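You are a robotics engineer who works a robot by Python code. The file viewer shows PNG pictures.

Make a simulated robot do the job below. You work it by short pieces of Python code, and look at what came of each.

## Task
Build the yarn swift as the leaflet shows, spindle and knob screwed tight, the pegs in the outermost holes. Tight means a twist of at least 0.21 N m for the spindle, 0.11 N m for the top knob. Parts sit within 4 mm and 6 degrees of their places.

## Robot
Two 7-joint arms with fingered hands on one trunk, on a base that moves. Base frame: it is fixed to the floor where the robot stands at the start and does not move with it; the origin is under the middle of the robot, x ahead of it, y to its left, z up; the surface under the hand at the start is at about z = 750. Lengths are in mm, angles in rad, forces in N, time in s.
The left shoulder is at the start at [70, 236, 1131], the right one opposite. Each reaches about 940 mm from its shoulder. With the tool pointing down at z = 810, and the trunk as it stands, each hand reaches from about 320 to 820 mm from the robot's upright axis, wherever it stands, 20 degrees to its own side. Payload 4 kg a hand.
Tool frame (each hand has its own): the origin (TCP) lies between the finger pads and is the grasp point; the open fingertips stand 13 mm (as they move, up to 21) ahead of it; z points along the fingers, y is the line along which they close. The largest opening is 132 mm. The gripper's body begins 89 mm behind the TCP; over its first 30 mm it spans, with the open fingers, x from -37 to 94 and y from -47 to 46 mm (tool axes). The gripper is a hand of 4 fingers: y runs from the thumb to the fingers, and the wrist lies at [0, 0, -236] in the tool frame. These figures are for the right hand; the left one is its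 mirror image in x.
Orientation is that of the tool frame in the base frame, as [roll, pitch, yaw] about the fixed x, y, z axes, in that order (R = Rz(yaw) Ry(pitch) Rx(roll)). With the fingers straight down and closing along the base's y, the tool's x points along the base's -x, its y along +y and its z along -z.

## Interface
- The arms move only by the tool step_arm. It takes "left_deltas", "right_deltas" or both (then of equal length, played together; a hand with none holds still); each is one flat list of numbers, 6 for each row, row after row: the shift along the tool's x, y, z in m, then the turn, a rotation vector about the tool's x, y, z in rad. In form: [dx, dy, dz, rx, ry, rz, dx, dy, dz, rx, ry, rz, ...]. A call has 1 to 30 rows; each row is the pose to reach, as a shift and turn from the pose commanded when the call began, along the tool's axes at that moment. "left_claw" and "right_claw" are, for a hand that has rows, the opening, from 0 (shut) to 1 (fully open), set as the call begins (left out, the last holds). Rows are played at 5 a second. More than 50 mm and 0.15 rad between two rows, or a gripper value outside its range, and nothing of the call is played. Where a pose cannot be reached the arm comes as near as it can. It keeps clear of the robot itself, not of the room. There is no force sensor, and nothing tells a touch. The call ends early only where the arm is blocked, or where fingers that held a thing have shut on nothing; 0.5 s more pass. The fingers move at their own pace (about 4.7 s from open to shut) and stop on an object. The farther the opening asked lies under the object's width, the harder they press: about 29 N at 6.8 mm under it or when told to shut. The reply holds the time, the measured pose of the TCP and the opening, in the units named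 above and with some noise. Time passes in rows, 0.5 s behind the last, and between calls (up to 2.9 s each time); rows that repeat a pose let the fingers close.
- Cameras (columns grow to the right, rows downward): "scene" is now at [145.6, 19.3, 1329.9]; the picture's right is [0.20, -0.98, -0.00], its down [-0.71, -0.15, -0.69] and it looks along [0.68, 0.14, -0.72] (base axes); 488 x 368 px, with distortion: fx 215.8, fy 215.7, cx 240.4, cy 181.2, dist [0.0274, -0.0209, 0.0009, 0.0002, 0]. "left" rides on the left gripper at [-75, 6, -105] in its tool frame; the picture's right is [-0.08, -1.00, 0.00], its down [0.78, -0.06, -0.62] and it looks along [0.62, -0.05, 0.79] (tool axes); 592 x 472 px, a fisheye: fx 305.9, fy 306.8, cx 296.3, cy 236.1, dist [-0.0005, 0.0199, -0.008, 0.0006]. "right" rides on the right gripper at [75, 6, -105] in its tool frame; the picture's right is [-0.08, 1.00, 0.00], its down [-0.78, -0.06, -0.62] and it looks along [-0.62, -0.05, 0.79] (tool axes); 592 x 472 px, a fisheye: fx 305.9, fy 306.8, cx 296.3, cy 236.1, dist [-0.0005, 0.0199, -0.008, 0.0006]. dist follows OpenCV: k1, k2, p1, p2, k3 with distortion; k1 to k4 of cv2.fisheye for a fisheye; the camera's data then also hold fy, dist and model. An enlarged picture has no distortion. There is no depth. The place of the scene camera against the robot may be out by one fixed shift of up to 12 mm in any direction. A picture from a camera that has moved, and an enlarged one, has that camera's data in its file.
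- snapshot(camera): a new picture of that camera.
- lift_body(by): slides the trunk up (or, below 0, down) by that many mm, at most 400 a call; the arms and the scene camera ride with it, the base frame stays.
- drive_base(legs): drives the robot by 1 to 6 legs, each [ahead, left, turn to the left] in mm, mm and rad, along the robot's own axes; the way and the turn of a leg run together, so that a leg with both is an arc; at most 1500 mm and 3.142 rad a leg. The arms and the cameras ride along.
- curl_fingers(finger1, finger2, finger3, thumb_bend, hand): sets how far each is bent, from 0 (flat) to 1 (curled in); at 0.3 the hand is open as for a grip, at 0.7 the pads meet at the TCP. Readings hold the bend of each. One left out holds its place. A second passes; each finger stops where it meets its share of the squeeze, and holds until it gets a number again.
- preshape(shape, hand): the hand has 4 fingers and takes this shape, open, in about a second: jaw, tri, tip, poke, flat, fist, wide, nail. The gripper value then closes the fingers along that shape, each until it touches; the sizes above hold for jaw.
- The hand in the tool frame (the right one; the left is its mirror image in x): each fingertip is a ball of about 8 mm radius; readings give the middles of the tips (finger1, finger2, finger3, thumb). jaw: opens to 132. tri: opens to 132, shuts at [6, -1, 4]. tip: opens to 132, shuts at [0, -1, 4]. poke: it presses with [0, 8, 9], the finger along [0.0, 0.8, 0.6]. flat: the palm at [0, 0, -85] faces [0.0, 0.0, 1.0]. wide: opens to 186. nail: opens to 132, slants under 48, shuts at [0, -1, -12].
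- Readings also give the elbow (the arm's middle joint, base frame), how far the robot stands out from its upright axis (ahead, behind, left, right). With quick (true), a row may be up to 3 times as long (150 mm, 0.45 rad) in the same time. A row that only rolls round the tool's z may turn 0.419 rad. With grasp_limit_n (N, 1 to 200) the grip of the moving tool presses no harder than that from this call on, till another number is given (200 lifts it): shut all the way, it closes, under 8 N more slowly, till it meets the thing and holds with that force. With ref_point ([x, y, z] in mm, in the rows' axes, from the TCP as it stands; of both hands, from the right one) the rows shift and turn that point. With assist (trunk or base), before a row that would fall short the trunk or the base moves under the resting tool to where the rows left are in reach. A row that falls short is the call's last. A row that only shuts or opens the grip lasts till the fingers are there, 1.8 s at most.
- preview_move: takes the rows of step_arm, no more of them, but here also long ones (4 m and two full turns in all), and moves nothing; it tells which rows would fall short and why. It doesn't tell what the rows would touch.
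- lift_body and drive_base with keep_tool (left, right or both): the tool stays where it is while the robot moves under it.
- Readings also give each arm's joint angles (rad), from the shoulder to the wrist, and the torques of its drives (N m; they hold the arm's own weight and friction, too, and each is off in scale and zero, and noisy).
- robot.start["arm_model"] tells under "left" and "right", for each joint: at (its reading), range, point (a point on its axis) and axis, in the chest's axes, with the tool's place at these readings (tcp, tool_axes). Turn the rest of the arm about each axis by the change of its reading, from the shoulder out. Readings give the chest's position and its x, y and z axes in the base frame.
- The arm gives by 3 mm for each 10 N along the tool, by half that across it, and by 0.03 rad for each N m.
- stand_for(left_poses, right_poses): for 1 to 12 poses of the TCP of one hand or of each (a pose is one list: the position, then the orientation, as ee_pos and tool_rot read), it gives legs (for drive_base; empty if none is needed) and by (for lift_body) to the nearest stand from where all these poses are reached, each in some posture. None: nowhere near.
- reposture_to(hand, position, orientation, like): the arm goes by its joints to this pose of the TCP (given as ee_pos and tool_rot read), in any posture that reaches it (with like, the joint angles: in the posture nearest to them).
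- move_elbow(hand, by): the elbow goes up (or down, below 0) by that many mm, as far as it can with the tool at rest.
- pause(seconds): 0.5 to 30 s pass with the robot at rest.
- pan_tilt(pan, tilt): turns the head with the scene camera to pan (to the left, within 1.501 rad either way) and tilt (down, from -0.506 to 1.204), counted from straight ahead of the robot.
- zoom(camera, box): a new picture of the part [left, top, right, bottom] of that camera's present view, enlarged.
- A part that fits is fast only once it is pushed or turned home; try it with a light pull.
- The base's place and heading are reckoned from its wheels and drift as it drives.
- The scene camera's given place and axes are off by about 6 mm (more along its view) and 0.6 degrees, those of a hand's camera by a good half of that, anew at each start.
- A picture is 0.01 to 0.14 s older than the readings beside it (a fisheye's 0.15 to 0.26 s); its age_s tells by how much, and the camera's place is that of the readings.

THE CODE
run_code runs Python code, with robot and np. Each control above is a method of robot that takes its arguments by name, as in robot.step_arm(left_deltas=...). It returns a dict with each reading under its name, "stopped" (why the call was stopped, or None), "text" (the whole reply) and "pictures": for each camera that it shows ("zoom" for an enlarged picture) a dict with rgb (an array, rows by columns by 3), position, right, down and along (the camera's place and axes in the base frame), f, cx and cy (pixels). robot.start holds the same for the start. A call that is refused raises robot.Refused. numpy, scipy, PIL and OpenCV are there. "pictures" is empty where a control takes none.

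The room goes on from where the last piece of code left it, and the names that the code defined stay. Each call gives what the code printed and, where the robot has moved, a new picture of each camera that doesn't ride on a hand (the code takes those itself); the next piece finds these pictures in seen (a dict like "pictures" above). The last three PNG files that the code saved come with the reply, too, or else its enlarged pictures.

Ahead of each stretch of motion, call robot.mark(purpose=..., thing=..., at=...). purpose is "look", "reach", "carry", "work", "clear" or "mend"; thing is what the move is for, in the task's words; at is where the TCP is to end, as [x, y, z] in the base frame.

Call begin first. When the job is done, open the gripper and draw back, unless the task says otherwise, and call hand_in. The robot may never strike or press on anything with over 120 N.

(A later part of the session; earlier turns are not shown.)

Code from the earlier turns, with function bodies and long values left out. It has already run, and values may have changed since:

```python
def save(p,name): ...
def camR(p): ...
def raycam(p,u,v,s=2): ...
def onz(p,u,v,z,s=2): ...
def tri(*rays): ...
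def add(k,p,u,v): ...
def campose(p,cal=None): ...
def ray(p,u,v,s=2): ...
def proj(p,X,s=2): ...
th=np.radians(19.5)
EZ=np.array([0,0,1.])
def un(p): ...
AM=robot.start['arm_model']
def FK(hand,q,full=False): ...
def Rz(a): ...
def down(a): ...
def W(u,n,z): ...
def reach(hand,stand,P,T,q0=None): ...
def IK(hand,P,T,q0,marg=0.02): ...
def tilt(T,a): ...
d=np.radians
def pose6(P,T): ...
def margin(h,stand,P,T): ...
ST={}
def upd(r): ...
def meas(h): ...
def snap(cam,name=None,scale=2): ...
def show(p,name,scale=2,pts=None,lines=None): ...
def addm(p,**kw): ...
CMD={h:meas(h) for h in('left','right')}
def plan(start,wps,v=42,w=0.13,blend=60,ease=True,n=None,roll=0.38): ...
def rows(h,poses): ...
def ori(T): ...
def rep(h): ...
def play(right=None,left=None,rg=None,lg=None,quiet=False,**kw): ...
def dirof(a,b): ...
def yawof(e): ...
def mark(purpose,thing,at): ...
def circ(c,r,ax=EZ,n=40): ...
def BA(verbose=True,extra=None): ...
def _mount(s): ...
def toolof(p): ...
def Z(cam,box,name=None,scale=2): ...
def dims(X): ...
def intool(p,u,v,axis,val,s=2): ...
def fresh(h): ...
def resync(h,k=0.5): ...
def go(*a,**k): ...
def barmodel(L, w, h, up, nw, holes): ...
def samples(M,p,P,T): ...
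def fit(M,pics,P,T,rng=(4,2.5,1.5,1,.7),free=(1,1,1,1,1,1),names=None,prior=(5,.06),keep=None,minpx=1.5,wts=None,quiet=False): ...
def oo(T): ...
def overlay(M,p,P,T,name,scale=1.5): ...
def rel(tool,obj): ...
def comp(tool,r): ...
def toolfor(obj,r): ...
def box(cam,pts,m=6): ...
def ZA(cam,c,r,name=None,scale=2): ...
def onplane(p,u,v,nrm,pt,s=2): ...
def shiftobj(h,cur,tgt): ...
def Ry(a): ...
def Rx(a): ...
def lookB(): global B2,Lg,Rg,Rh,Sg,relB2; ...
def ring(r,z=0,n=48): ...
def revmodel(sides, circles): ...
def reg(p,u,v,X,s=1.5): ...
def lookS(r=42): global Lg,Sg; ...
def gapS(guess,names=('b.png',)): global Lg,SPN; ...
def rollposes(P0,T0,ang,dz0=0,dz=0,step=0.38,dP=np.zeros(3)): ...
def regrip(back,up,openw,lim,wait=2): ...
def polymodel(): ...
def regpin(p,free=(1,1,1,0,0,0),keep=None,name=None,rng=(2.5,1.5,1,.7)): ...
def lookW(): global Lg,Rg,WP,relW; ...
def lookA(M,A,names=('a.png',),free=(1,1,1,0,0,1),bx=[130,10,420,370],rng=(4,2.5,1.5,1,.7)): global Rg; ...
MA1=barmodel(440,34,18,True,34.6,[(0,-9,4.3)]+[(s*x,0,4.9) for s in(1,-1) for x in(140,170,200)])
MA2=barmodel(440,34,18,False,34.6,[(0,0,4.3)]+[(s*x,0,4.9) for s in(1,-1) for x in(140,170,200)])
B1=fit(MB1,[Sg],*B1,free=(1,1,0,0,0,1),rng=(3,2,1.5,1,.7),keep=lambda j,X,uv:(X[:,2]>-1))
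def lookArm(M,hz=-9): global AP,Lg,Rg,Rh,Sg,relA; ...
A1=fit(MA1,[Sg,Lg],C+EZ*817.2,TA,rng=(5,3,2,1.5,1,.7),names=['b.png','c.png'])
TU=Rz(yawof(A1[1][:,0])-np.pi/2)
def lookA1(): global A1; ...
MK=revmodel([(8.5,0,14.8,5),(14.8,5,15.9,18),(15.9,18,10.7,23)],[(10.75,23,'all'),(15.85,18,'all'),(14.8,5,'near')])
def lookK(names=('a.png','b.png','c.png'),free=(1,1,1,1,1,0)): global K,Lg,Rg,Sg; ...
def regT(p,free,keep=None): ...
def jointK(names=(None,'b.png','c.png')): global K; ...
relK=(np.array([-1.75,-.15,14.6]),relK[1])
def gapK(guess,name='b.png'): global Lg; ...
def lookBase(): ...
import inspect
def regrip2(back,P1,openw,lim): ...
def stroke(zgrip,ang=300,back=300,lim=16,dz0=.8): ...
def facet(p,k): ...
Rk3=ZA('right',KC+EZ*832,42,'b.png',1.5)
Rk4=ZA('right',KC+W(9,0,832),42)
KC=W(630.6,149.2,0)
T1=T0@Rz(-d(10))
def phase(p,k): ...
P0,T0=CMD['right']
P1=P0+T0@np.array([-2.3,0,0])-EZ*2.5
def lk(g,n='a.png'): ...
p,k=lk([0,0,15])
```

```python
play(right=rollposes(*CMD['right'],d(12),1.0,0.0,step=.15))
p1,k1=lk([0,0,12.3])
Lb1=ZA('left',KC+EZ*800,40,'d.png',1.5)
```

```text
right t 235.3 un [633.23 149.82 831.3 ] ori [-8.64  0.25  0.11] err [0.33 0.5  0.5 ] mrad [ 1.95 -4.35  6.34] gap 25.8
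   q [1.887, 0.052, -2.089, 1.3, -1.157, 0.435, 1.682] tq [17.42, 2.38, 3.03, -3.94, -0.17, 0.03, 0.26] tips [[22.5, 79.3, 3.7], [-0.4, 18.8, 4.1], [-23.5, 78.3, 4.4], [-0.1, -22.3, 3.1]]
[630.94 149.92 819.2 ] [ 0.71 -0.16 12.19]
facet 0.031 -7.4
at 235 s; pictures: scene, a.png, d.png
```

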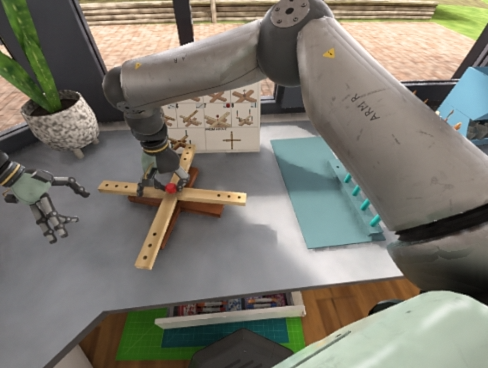

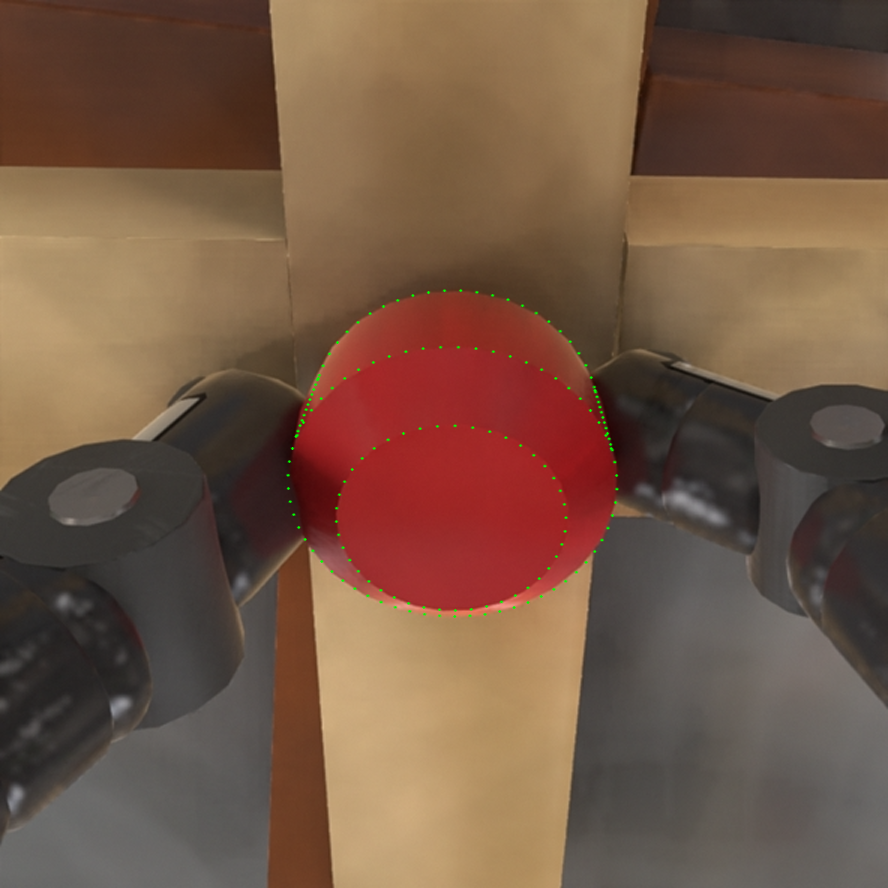

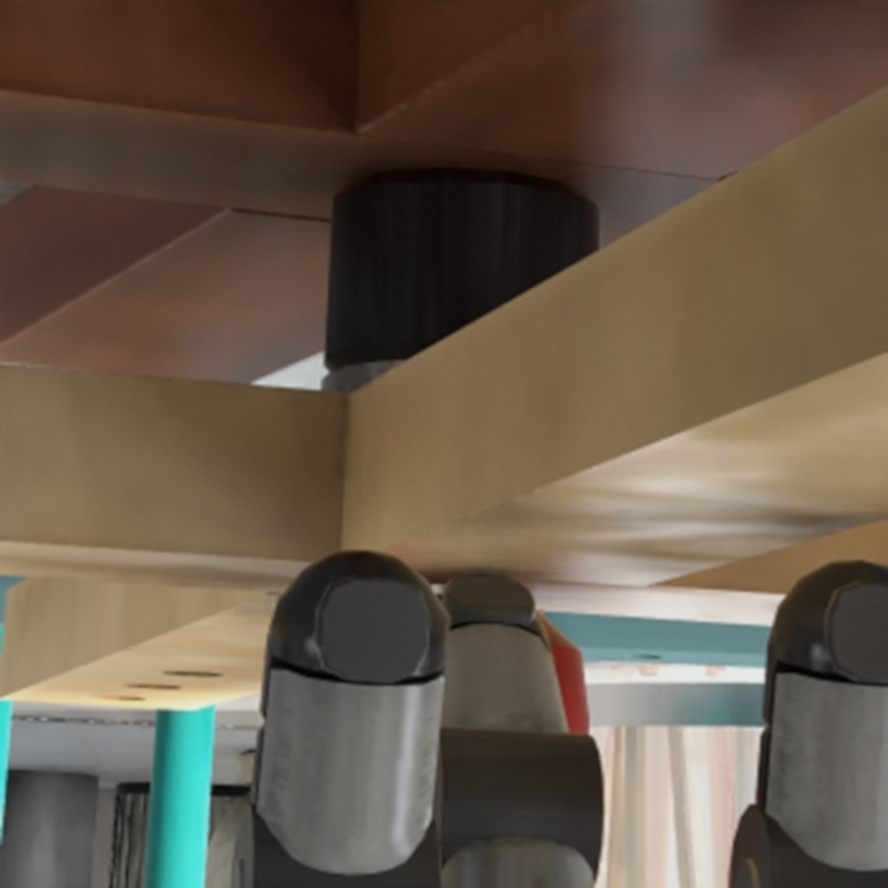

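```python
PEG=[W(469,-415,0),W(524,-415.5,0),W(579,-416,0),W(633,-417,0)]
P0,T0=CMD['right']
for i,pg in enumerate(PEG):
    for yaw in (0,-20):
        print(i,yaw,end=' ')
        go(right=[(P0+EZ*70,None),(pg+EZ*905,down(th+d(yaw))),(pg+EZ*840,None)],pre=True)
```

```text
0 0 19 rows right hand would fall short: row 13, 14, 15, 16, 17, 18, 19 (row 13: joint 3, 5 at its end (1 is at the shoulder); short by 9.0 mm and 0.0 rad; another posture of the arm reaches the last pose; with assist the robot looks for a place from which the rows are in reach)
right fingertips at the last pose, as now bent (base frame): [[532.0, -166.0, 837.0], [574.0, -216.0, 835.0], [576.0, -153.0, 836.0], [587.0, -255.0, 837.0]]
0 -20 19 rows right hand would fall short: row 13, 14, 15, 16, 17, 18, 19 (row 13: joint 3, 5 at its end (1 is at the shoulder); short by 9.0 mm and 0.0 rad; another posture of the arm reaches the last pose; with assist the robot looks for a place from which the rows are in reach)
right fingertips at the last pose, as now bent (base frame): [[558.0, -154.0, 837.0], [580.0, -215.0, 835.0], [604.0, -156.0, 836.0], [580.0, -256.0, 837.0]]
1 0 19 rows right hand would fall short: row 14, 15, 16, 17, 18, 19 (row 14: joint 3, 5 at its end (1 is at the shoulder); short by 31.0 mm and 0.0 rad; another posture of the arm reaches the last pose; with assist the robot looks for a place from which the rows are in reach)
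right fingertips at the last pose, as now bent (base frame): [[584.0, -149.0, 837.0], [626.0, -198.0, 835.0], [628.0, -135.0, 836.0], [639.0, -237.0, 837.0]]
1 -20 19 rows right hand would fall short: row 14, 15, 16, 17, 18, 19 (row 14: joint 3, 5 at its end (1 is at the shoulder); short by 31.0 mm and 0.017 rad; another posture of the arm reaches the last pose; with assist the robot looks for a place from which the rows are in reach)
right fingertips at the last pose, as now bent (base frame): [[610.0, -136.0, 837.0], [632.0, -197.0, 835.0], [656.0, -139.0, 836.0], [632.0, -238.0, 837.0]]
2 0 18 rows right hand would fall short: row 14, 15, 16, 17, 18 (row 14: joint 3, 5 at its end (1 is at the shoulder); short by 36.0 mm and 0.017 rad; another posture of the arm reaches the last pose; with assist the robot looks for a place from which the rows are in reach)
right fingertips at the last pose, as now bent (base frame): [[636.0, -131.0, 837.0], [678.0, -181.0, 835.0], [680.0, -117.0, 836.0], [691.0, -219.0, 837.0]]
2 -20 18 rows right hand would fall short: row 14, 15, 16, 17, 18 (row 14: joint 3, 5 at its end (1 is at the shoulder); short by 36.0 mm and 0.017 rad; another posture of the arm reaches the last pose; with assist the robot looks for a place from which the rows are in reach)
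right fingertips at the last pose, as now bent (base frame): [[662.0, -118.0, 837.0], [684.0, -180.0, 835.0], [708.0, -121.0, 836.0], [684.0, -221.0, 837.0]]
3 0 18 rows right hand would fall short: row 15, 16 (row 15: joint 3, 5 at its end (1 is at the shoulder); short by 30.0 mm and 0.0 rad; another posture of the arm reaches the last pose; with assist the robot looks for a place from which the rows are in reach)
right fingertips at the last pose, as now bent (base frame): [[687.0, -114.0, 837.0], [729.0, -164.0, 835.0], [731.0, -100.0, 836.0], [743.0, -202.0, 837.0]]
3 -20 18 rows right hand would fall short: row 15, 16 (row 15: joint 3, 5 at its end (1 is at the shoulder); short by 30.0 mm and 0.017 rad; another posture of the arm reaches the last pose; with assist the robot looks for a place from which the rows are in reach)
right fingertips at the last pose, as now bent (base frame): [[713.0, -101.0, 837.0], [735.0, -162.0, 835.0], [759.0, -104.0, 836.0], [735.0, -203.0, 837.0]]
at 235 s; pictures: scene
```

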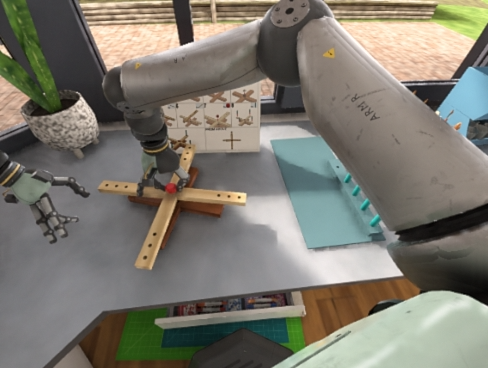

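```python
print(AM['right']['range']); print(ST['trunk travel left (down, up)'],ST['right_elbow'],un(np.array(ST['right_elbow'])),ST['chest position'],ST['robot x, y, heading'],ST['stands out'])
x,y,hd=ST['robot x, y, heading']; su=un(np.array([x,y,0])); print(su)
for lift in (0,50,100,150):
    st=(su[0],su[1],hd,ST['chest position'][2]+lift); print('lift',lift)
    for nm,P in (('p1hi',PEG[0]+EZ*905),('p1lo',PEG[0]+EZ*840),('p4hi',PEG[3]+EZ*905),('p4lo',PEG[3]+EZ*840),('right',W(590,-47,880)),('near',W(436,190,880)),('far',W(828,107,880))):
        r=reach('right',st,P,down(th),np.array(ST['right_joint angles'])); print('  ',nm,r)
```

```text
[[-1.15192, 2.96706], [-0.40143, 2.56563], [-2.56563, 2.56563], [0.03491, 2.51327], [-1.46608, 1.46608], [-2.00713, 2.00713], [-3.00197, 3.00197]]
[-610.0, 330.0] [521.0, 68.2, 1223.4] [ 513.88 -109.63 1223.4 ] [55.7, 24.3, 1131.7] [61.8, 19.0, 0.619] [744.0, 288.0, 450.0, 300.0]
[64.6  -2.72  0.  ]
lift 0
   p1hi (array([ 2.47,  1.4 , -2.55,  2.07, -1.45,  0.09,  0.89]), np.float64(144.44684952915682))
   p1lo (array([ 1.04,  1.89, -1.1 ,  2.24, -1.45,  0.1 ,  0.67]), np.float64(0.03182259886607509))
   p4hi (array([ 2.45,  1.22, -2.55,  1.57, -1.45,  0.27,  0.51]), np.float64(32.85633424845562))
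   p4lo (array([ 2.37,  1.35, -2.47,  1.64, -1.44,  0.15,  0.5 ]), np.float64(0.002978001641394277))
   right (array([ 2.14,  0.59, -2.16,  1.94, -1.18,  0.35,  1.56]), np.float64(0.0009473344899230437))
   near (array([ 1.96, -0.02, -1.79,  1.76, -1.27,  0.34,  2.08]), np.float64(0.004856936633686261))
   far (array([ 1.8 , -0.15, -2.55,  0.5 , -1.17,  0.98,  1.03]), np.float64(52.88698976403712))
lift 50
   p1hi (array([ 0.96,  1.91, -0.99,  2.25, -1.45,  0.15,  0.68]), np.float64(0.0036400475193142665))
   p1lo (array([ 1.43,  1.84, -1.56,  2.19, -1.45, -0.04,  0.63]), np.float64(0.0029513863881696703))
   p4hi (array([ 2.45,  1.32, -2.55,  1.64, -1.45,  0.19,  0.51]), np.float64(2.7194995217960773))
   p4lo (array([ 2.05,  1.38, -2.24,  1.61, -1.37,  0.08,  0.49]), np.float64(0.0148082023225014))
   right (array([ 2.04,  0.58, -2.19,  1.93, -1.12,  0.25,  1.56]), np.float64(0.0008509396432100489))
   near (array([ 1.87, -0.04, -1.85,  1.75, -1.23,  0.24,  2.08]), np.float64(0.00511336635465207))
   far (array([ 1.71, -0.16, -2.55,  0.46, -1.12,  0.93,  1.06]), np.float64(50.1362102335316))
lift 100
   p1hi (array([ 1.29,  1.85, -1.41,  2.21, -1.45, -0.  ,  0.65]), np.float64(0.0032274577719120807))
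   p1lo (array([ 1.72,  1.82, -1.97,  2.13, -1.38, -0.16,  0.58]), np.float64(0.01888020051408101))
   p4hi (array([ 1.98,  1.4 , -2.1 ,  1.61, -1.45,  0.06,  0.48]), np.float64(0.0014564877793897713))
   p4lo (array([ 1.97,  1.34, -2.33,  1.59, -1.2 ,  0.08,  0.51]), np.float64(0.0013586581810849864))
   right (array([ 1.94,  0.56, -2.23,  1.9 , -1.05,  0.16,  1.55]), np.float64(0.003920881224881196))
   near (array([ 1.79, -0.07, -1.93,  1.72, -1.16,  0.17,  2.06]), np.float64(0.0007566132474511005))
   far (array([ 1.62, -0.16, -2.55,  0.43, -1.06,  0.89,  1.09]), np.float64(51.26486597014958))
lift 150
   p1hi (array([ 1.76,  1.84, -1.94,  2.15, -1.44, -0.14,  0.59]), np.float64(0.0024098375271042814))
   p1lo (array([ 1.64,  1.77, -2.09,  2.06, -1.18, -0.22,  0.53]), np.float64(0.00256809762191764))
   p4hi (array([ 1.98,  1.36, -2.28,  1.6 , -1.26,  0.08,  0.5 ]), np.float64(0.010350977168422738))
   p4lo (array([ 1.83,  1.29, -2.35,  1.54, -1.05,  0.09,  0.52]), np.float64(0.0016340628197127286))
   right (array([ 1.83,  0.55, -2.24,  1.84, -1.  ,  0.08,  1.52]), np.float64(0.0008665643374554773))
   near (array([ 1.68, -0.09, -1.98,  1.66, -1.14,  0.08,  2.02]), np.float64(0.010678896910272264))
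   far (array([ 1.54, -0.16, -2.55,  0.39, -1.01,  0.84,  1.11]), np.float64(56.19154790425212))
at 235 s; pictures: none, as the robot has not moved
```

```python
P0,T0=CMD['right']
mark('clear','top knob',P0+EZ*166)
play(right=[(P0+EZ*1,T0),(P0+EZ*3,T0),(P0+EZ*6,T0)],rg=44,quiet=True)
upd(robot.lift_body(by=160))
for h in('right','left'):
    CMD[h]=(CMD[h][0]+EZ*160,CMD[h][1]); rep(h)
S_=ZA('scene',KC+EZ*800,270,'a.png',2)
Sp=ZA('scene',W(550,-416,820),140,'b.png',2)
L_=snap('left','c.png',1.5)
```

```text
right t 238.8 un [631.25 150.2  995.7 ] ori [-9.04 -0.29  0.01] err [-1.65  0.88 -1.1 ] mrad [ 0.2   5.03 -0.67] gap 44.7
   q [1.894, 0.054, -2.084, 1.299, -1.168, 0.447, 1.682] tq [19.03, 2.19, 3.48, -5.31, -0.08, -0.04, 0.04] tips [[23.1, 102.5, -11.8], [-0.1, 30.3, 4.5], [-22.8, 101.9, -12.0], [0.2, -31.4, 3.1]]
left t 238.8 un [623.16 412.55 960.5 ] ori [ 88.64  -0.61 -30.02] err [-1.87  0.74  0.  ] mrad [-0.44 -1.37  3.81] gap 66.4
   q [1.721, 0.447, -2.285, 0.853, -0.979, 1.025, -1.281] tq [35.54, 0.51, 5.08, -4.69, 0.23, 0.1, 0.12] tips [[-23.0, 102.2, -12.4], [0.1, 40.5, 6.7], [23.3, 103.2, -12.5], [-0.5, -43.2, 4.0]]
at 239 s; pictures: scene, a.png, b.png, c.png
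```

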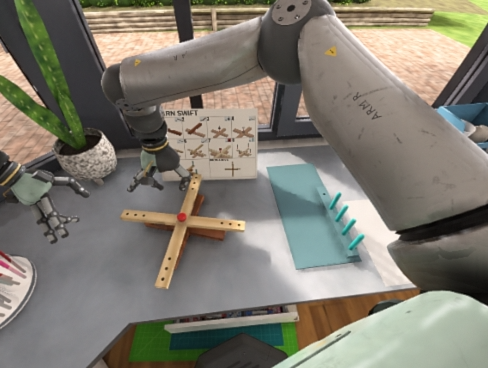

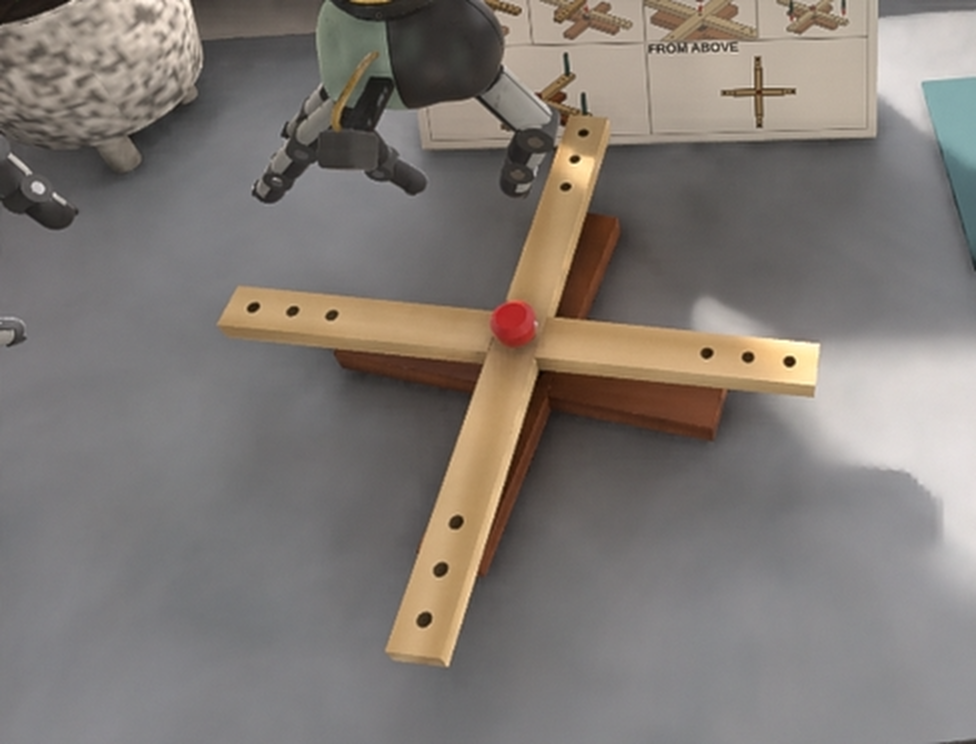

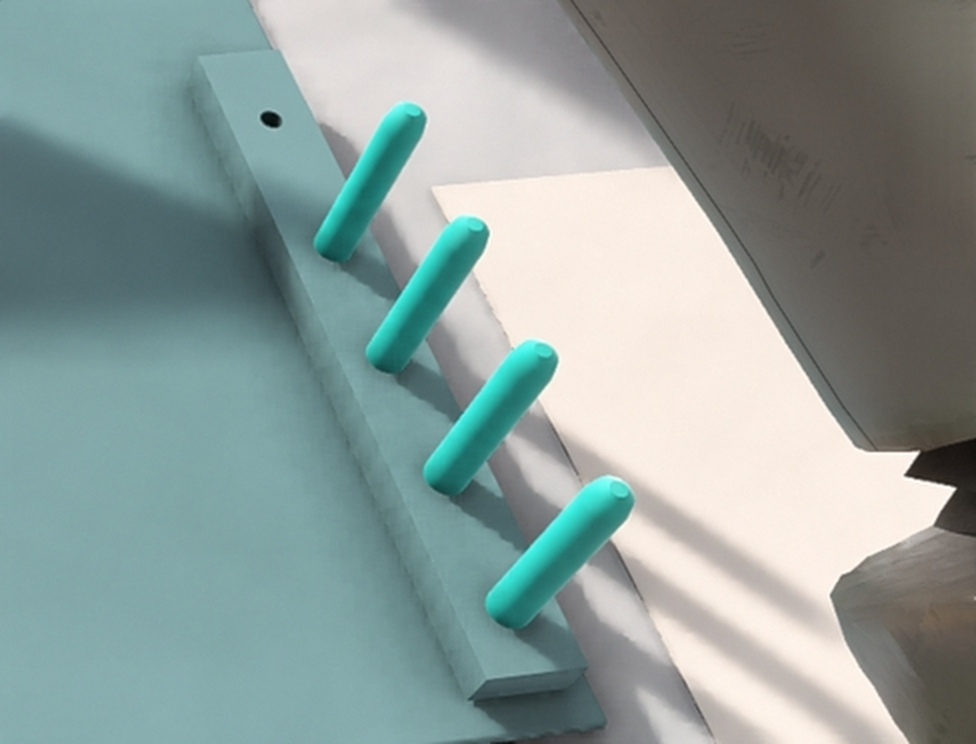

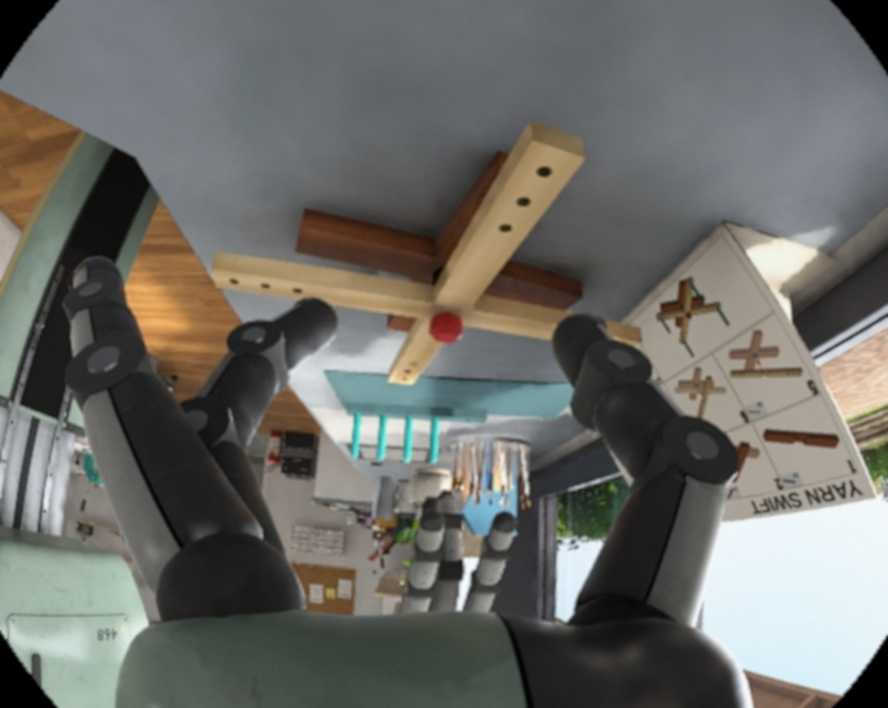

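```python
print(oo(A1[1]),oo(TU),un(A1[0]),oo(B1[1]),un(B1[0]))
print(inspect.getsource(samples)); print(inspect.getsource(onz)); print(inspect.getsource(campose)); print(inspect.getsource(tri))
for nm,(u,v) in dict(near=(424,620),right=(790,361),left=(253,307),far=(583,132)).items(): print(nm,un(onz(S_,u,v,817.4,2)))
for (u,v) in ((619,491),(543,351),(475,224),(412,109)): print(un(onz(Sp,u,v,871,2)))
Lp=ZA('left',W(550,-416,820),110,'c.png',1.5)
Rp=ZA('right',W(550,-416,820),110,'d.png',1.5)
print(type(MA1),type(MA2))
```

```text
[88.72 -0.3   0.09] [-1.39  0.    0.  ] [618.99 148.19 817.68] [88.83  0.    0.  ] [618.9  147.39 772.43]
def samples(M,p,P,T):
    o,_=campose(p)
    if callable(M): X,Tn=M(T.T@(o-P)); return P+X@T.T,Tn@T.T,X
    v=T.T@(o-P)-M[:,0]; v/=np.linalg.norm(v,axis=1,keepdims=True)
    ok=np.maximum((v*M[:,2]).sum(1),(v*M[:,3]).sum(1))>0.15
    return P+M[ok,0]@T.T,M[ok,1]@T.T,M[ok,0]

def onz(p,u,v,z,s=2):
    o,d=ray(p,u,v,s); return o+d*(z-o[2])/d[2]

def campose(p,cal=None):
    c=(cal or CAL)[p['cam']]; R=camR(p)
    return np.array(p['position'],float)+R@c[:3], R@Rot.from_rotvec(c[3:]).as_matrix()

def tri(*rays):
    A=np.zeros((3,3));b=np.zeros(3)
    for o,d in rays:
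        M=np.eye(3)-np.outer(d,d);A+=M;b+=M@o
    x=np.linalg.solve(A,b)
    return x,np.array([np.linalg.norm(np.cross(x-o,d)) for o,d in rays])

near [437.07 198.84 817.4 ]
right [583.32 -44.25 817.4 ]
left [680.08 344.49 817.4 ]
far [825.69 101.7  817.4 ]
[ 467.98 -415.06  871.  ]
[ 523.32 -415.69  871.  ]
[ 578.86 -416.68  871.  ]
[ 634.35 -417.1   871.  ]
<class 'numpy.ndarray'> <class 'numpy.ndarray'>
at 239 s; pictures: c.png, d.png
```

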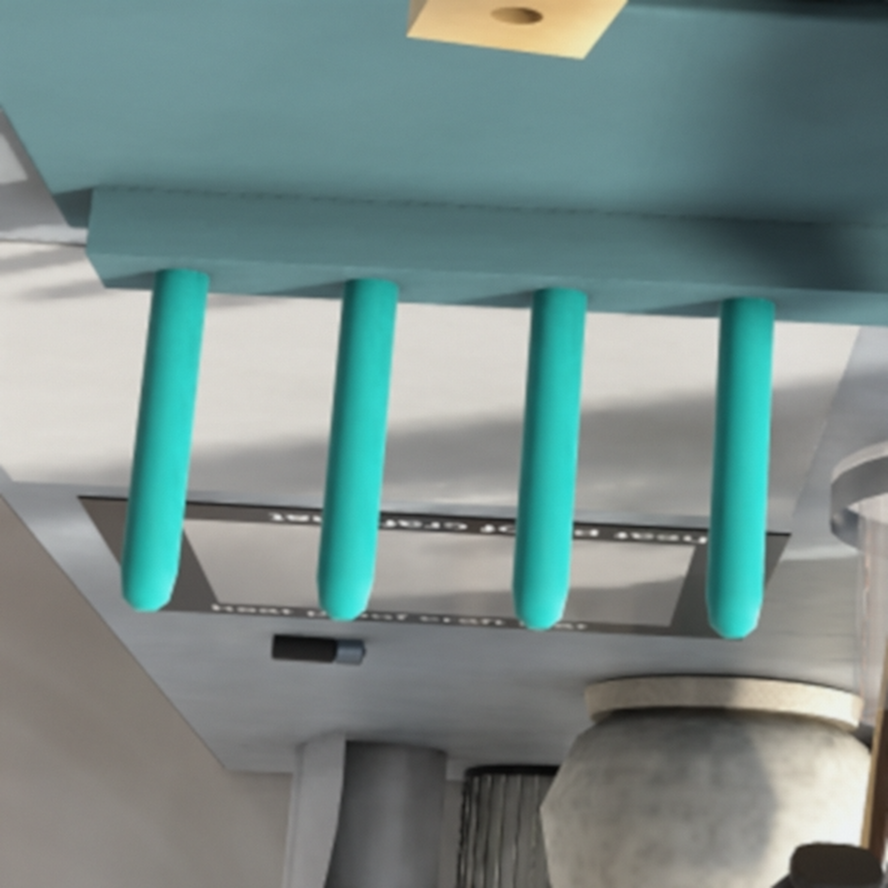

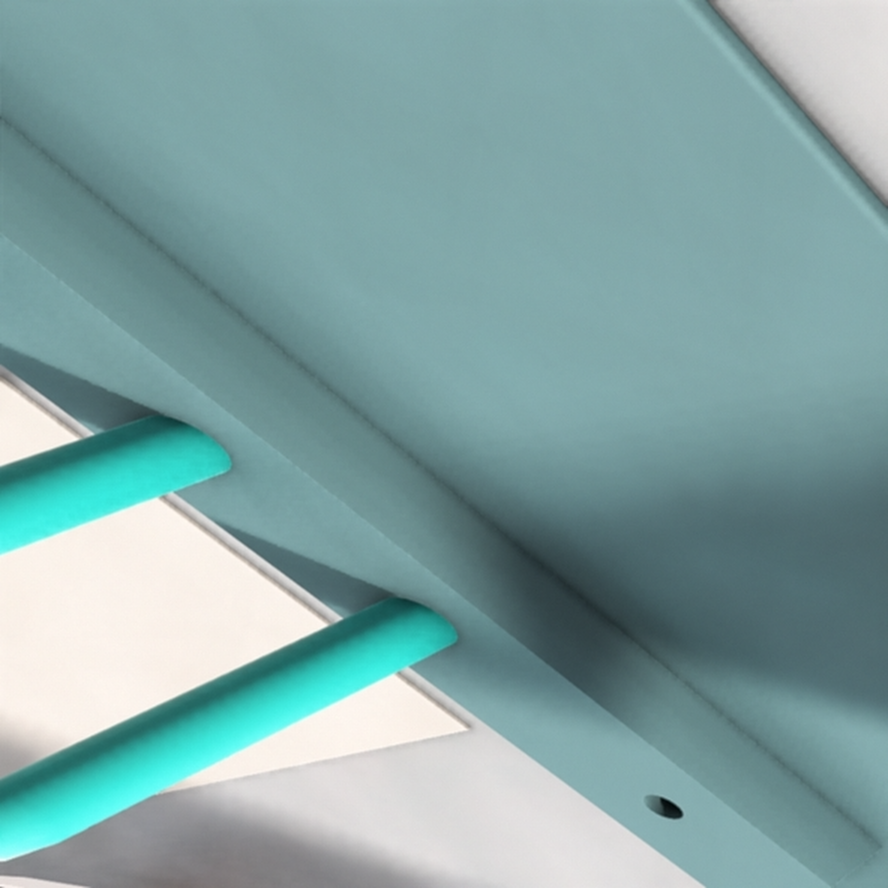

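```python
MP=revmodel([(8,1,8,85)],[(8,0,'near'),(3.6,95,'all')])
PG=[]
for g in ((468,-415),(523.3,-415.7),(578.9,-416.7),(634.3,-417.1)):
    k=fit(MP,[Sp,Lp],W(*g,776),Rz(th),free=(1,1,1,1,1,0),rng=(4,3,2,1.5,1),names=['a.png','b.png'],quiet=True); PG.append(k); print(un(k[0]),oo(k[1]))
TY=down(th+d(-5))
go(right=[(PG[0][0]*[1,1,0]+W(15,90,935),TY),(PG[0][0]*[1,1,0]+EZ*897,None),(PG[0][0]*[1,1,0]+EZ*840,None)],pre=True)
```

```text
[ 467.17 -412.29  778.94] [-0.    0.2  -0.17]
[ 522.19 -413.16  778.92] [-0.    0.12 -0.2 ]
[ 577.2  -413.69  778.84] [ 0.    0.12 -0.6 ]
[ 632.24 -414.56  778.73] [ 0.    0.19 -0.53]
18 rows every row is in reach
right fingertips at the last pose, as now bent (base frame): [[528.0, -139.0, 852.0], [568.0, -204.0, 835.0], [573.0, -128.0, 852.0], [584.0, -264.0, 837.0]]
at 239 s; pictures: scene, a.png, b.png
```

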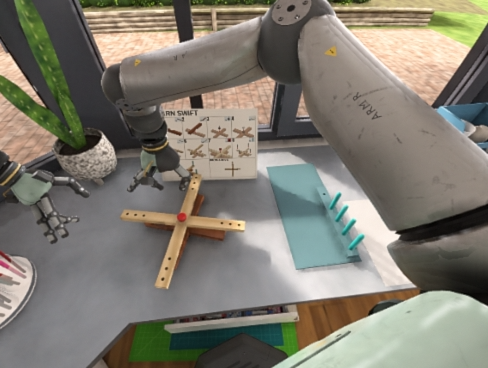

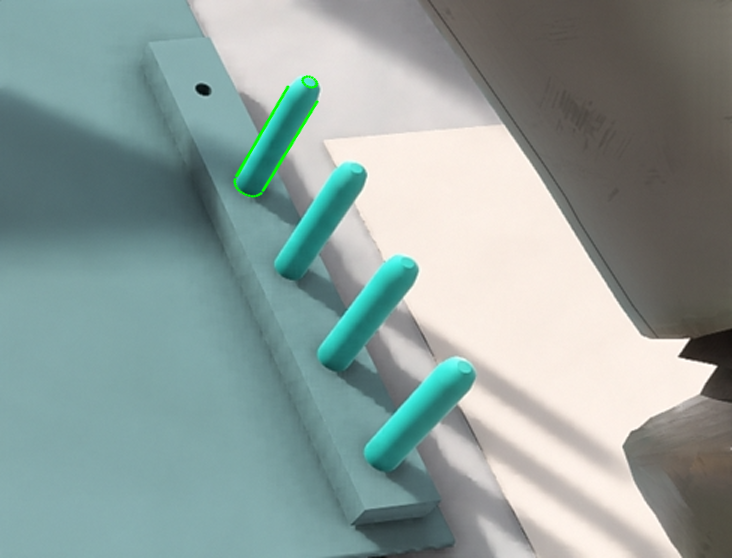

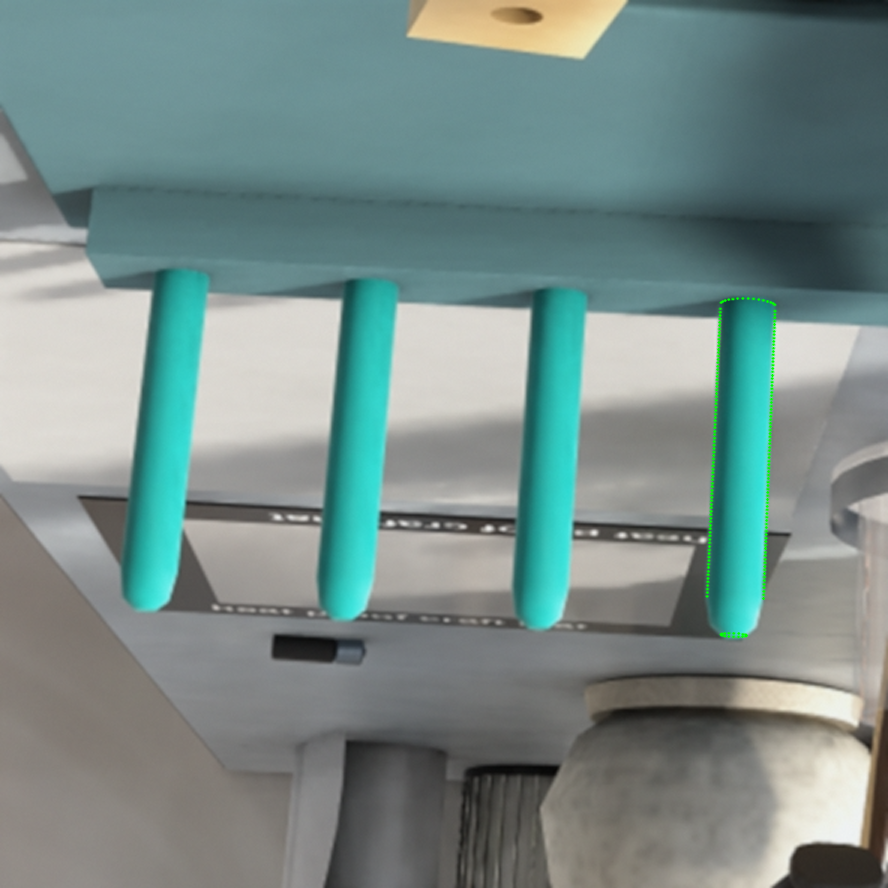

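```python
XY=np.array([1,1,0.])
p1=W(467.8,-413.5,0)
mark('reach','first peg',p1+EZ*838)
go(right=[(p1+W(15,90,935),TY),(p1+EZ*900,None)],rg=36,v=46)
Rg=ZA('right',p1+EZ*830,45)
k=fit(MP,[Rg],p1+EZ*776.5,Rz(th),free=(1,1,1,0,0,0),rng=(4,3,2,1.5,1,.7),names=['a.png']); print(rel(Rg['tool'],k)[0])
show(Rg,'b.png',1.5)
```

```text
right t 243.1 un [ 464.71 -413.54  899.7 ] ori [-5.2   0.    0.03] err [-3.09 -0.04 -0.3 ] mrad [ 0.59 -0.05 -3.48] gap 35.9
   q [1.471, 1.812, -1.782, 2.129, -1.295, -0.134, 0.661] tq [3.11, 1.24, 3.9, -0.43, 0.04, 0.15, 0.06] tips [[22.9, 100.3, -9.7], [-0.1, 25.9, 4.7], [-22.9, 103.5, -12.7], [-0.2, -27.3, 2.9]]
   right 195 med res mm 0.04
fit [ 468.19 -412.62  779.16] yaw,up.u,up.n [0. 0. 0.]
[ -4.1    0.24 120.18]
at 243 s; pictures: scene, a.png, b.png
```

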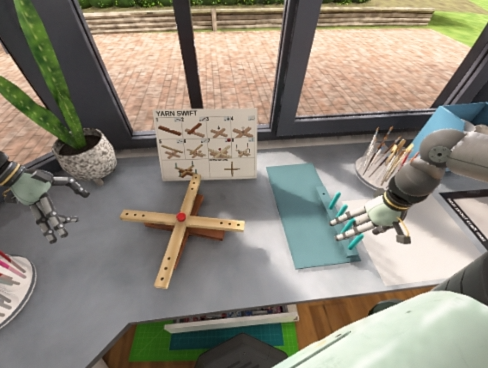

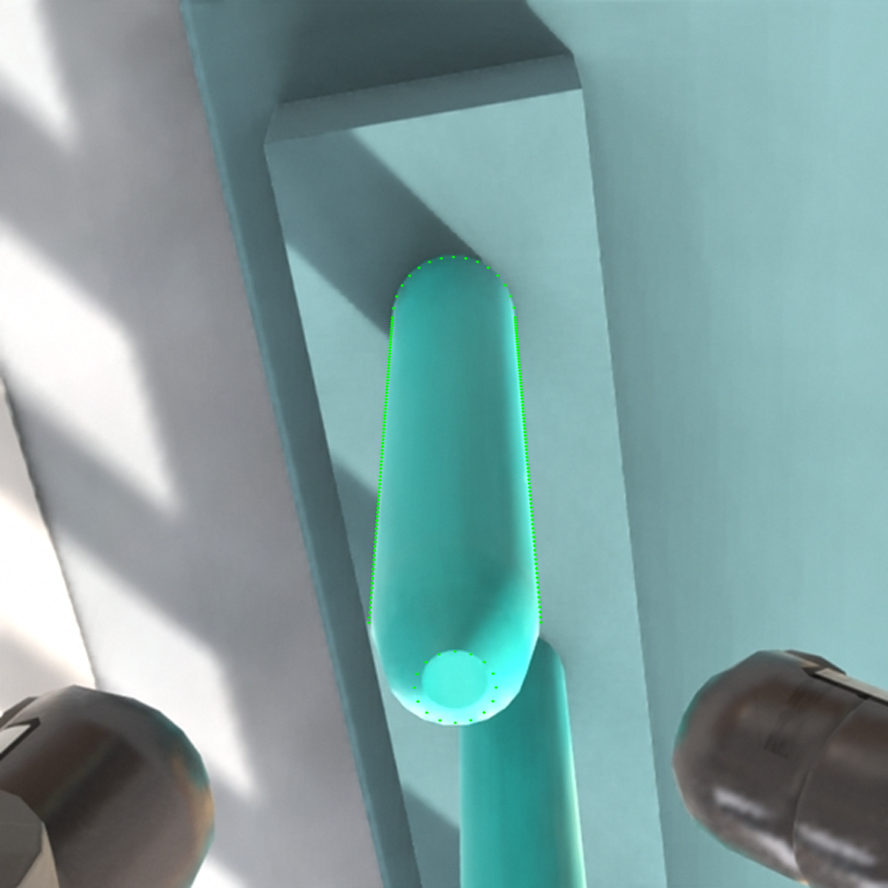

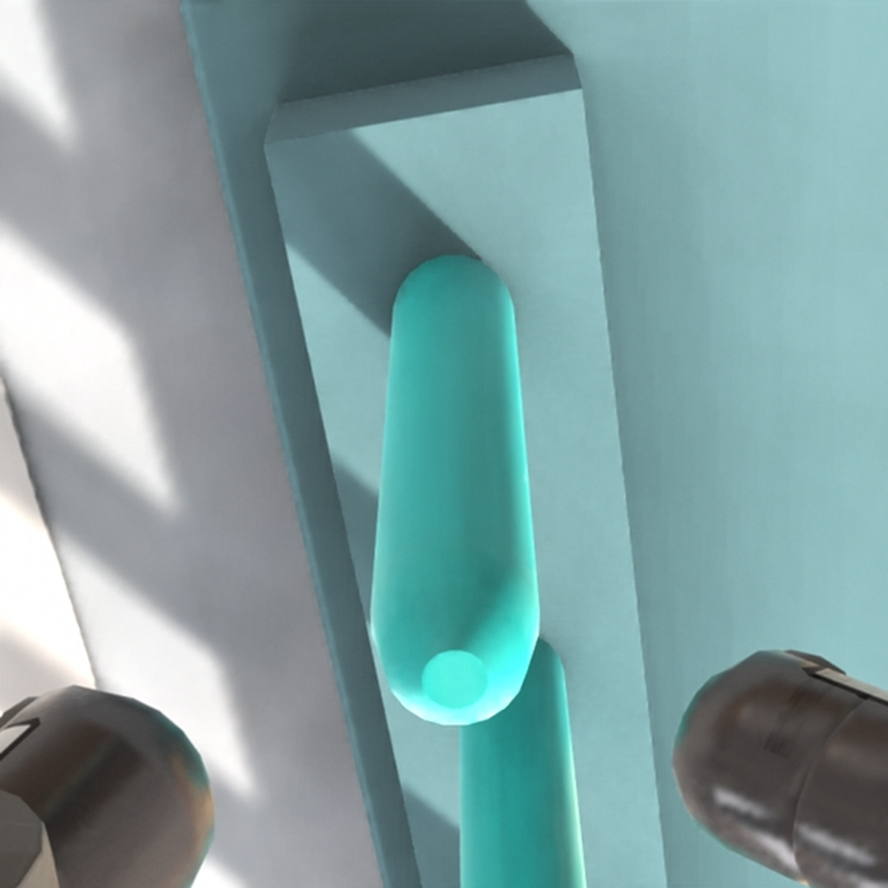

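```python
MP=revmodel([(8,1,8,84)],[(8,0,'near'),(2.8,95,'all')])
k=fit(MP,[Rg],*k,free=(1,1,1,0,0,0),rng=(2,1.5,1,.7,.5)); r_=rel(Rg['tool'],k)[0]; print(r_)
P0,T0=CMD['right']
go(right=[(P0+T0@np.array([r_[0]*.9,r_[1]+0.8,0])-EZ*62,None)],v=26,rg=30)
def lookP(guess,name='a.png',free=(1,1,1,1,1,0),M=None):
    global Rg
    Rg=ZA('right',guess[0]+guess[1][:,2]*60,48)
    k=fit(M or MP,[Rg],*guess,free=free,rng=(3,2,1.5,1,.7,.5),names=[name],prior=(10,.2))
    r=rel(Rg['tool'],k); print('peg in tool',r[0],'axis',np.degrees(r[1][:2,2]))
    return k,r
k,r_=lookP(k,free=(1,1,1,0,0,0))
```

```text
right 195 med res mm 0.04
fit [ 468.43 -412.66  777.52] yaw,up.u,up.n [0. 0. 0.]
[ -4.34   0.22 121.82]
right t 244.4 un [ 467.88 -411.48  837.9 ] ori [-5.2  -0.11  0.04] err [-3.9   1.34 -0.1 ] mrad [ 0.77  1.94 -3.48] gap 29.1
   q [1.372, 1.714, -1.906, 2.03, -1.075, -0.194, 0.623] tq [4.33, 3.97, 3.67, 1.6, 0.05, 0.08, 0.09] tips [[23.1, 98.7, -7.8], [-0.3, 22.6, 4.5], [-22.5, 100.6, -9.5], [0.0, -23.7, 3.1]]
   right 196 med res mm 0.06
fit [ 468.49 -413.82  774.36] yaw,up.u,up.n [0. 0. 0.]
peg in tool [ 0.48 -2.47 63.91] axis [0.09 0.07]
at 244 s; pictures: scene, a.png
```

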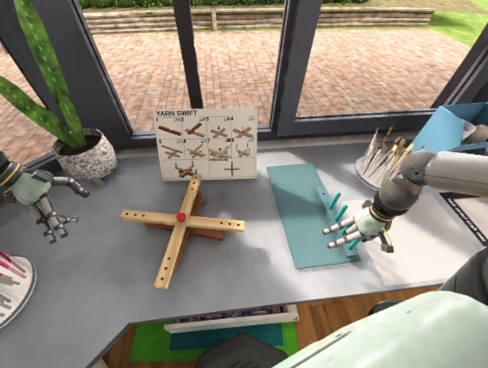

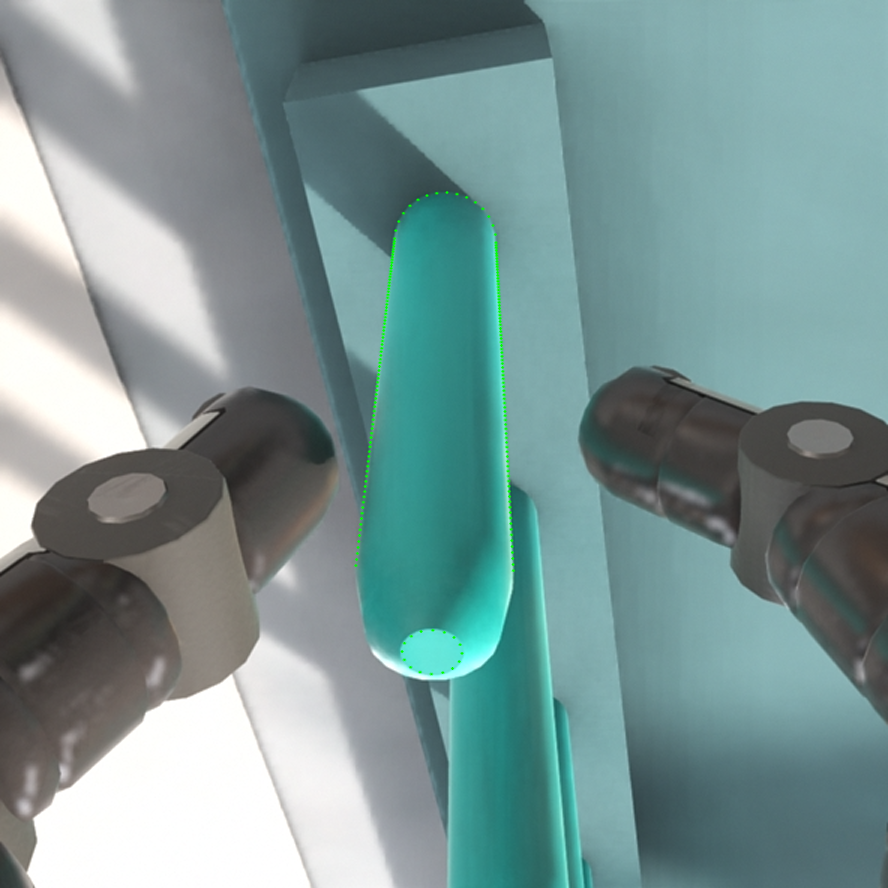

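```python
P0,T0=CMD['right']
P1=P0+T0@np.array([0.2,-1.6,0])
play(right=[(P1,T0)]*3,rg=0,grasp_limit_n=18)
k,r_=lookP(k)
Lg=ZA('left',k[0]+EZ*40,70,'b.png',1.5)
```

```text
right t 245.4 un [ 469.02 -413.05  838.  ] ori [-5.2   0.    0.03] err [-2.42  1.35  0.  ] mrad [ 0.59 -0.05 -3.48] gap 10.6
   q [1.372, 1.719, -1.904, 2.028, -1.075, -0.192, 0.62] tq [4.87, 3.51, 3.46, 1.52, -0.09, 0.31, 0.11] tips [[22.7, 102.2, -10.9], [0.3, 12.8, 5.6], [-22.5, 99.8, -10.4], [0.0, -16.4, 3.6]]
   right 196 med res mm 0.07
fit [ 467.38 -414.07  777.13] yaw,up.u,up.n [-0.    0.12  0.3 ]
peg in tool [ 1.34 -1.51 61.15] axis [-0.01  0.42]
at 245 s; pictures: scene, a.png, b.png
```

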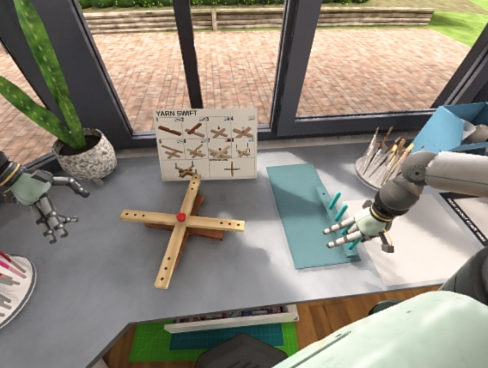

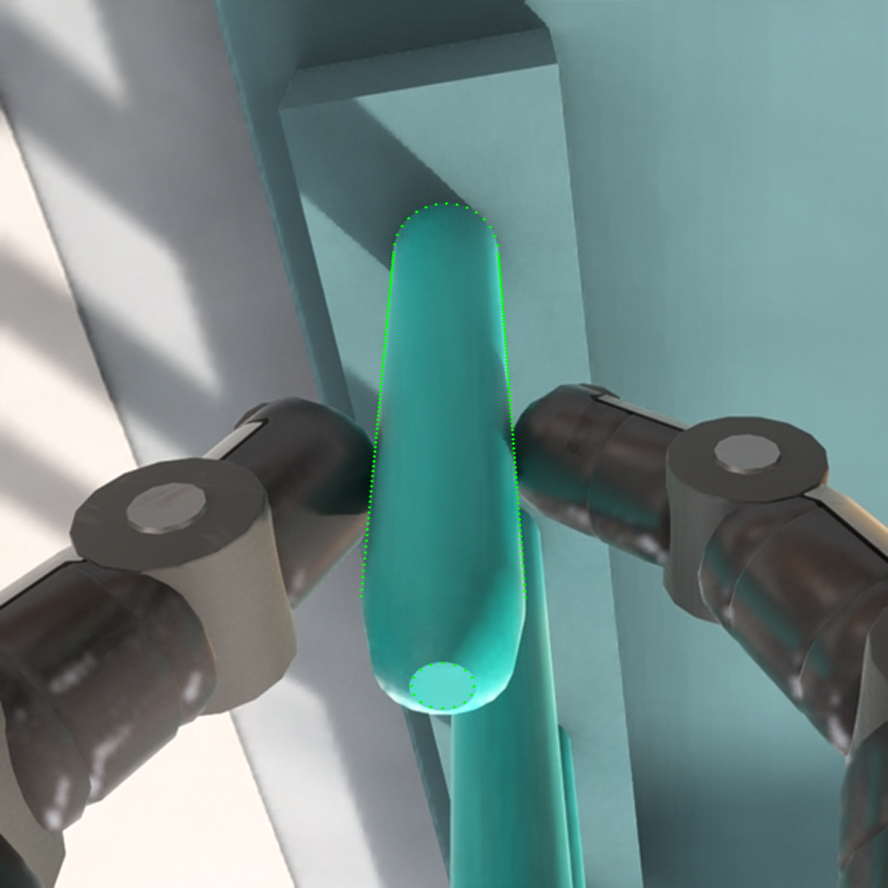

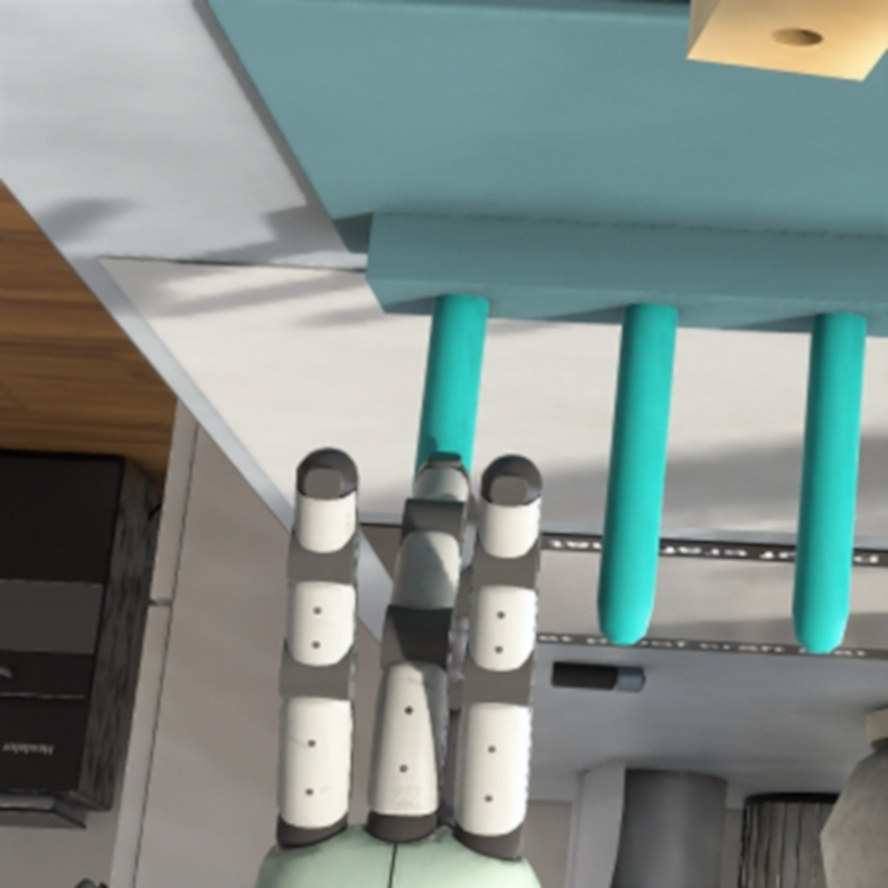

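```python
relP=r_
HN=W(437.1,198.8,817.4)
P0,T0=CMD['right']
off=(P0-meas('right')[0])*XY
mark('carry','first peg',HN+EZ*61)
up=[(P0+EZ*z,T0) for z in (3,9,17,28)]
TN=down(th+d(-14))
path=up+plan(up[-1],[(P0+EZ*72+W(0,15,0),None),(HN+off*.6+EZ*92,TN)],v=46,blend=30)
print(robot.preview_move(right_deltas=rows('right',path))['text'][:100])
play(right=path)
k,r_=lookP(comp(meas('right'),relP))
Lg=ZA('left',HN+EZ*25,45,'b.png',1.5)
Rh=ZA('right',HN+EZ*10,25,'c.png',1.5)
```

```text
every row is in reach
right fingertips at the last pose, as now bent (base frame): [[313.0, 432.0, 9
right t 250.5 un [434.41 195.61 907.4 ] ori [-13.91  -0.12   0.  ] err [-4.14 -2.38 -2.  ] mrad [0.09 2.04 1.6 ] gap 13.0
   q [1.684, -0.066, -1.923, 1.681, -1.192, 0.075, 2.258] tq [15.41, 0.79, 4.77, -1.81, -0.09, 0.16, -0.02] tips [[22.9, 82.5, 2.0], [-0.8, 11.8, 4.5], [-22.7, 80.1, 2.9], [0.7, -16.0, 3.1]]
   right 194 med res mm 0.05
fit [431.87 194.82 846.6 ] yaw,up.u,up.n [-8.8   0.55  1.02]
peg in tool [ 1.31 -2.48 60.65] axis [-0.01  1.1 ]
at 251 s; pictures: scene, a.png, b.png, c.png
```

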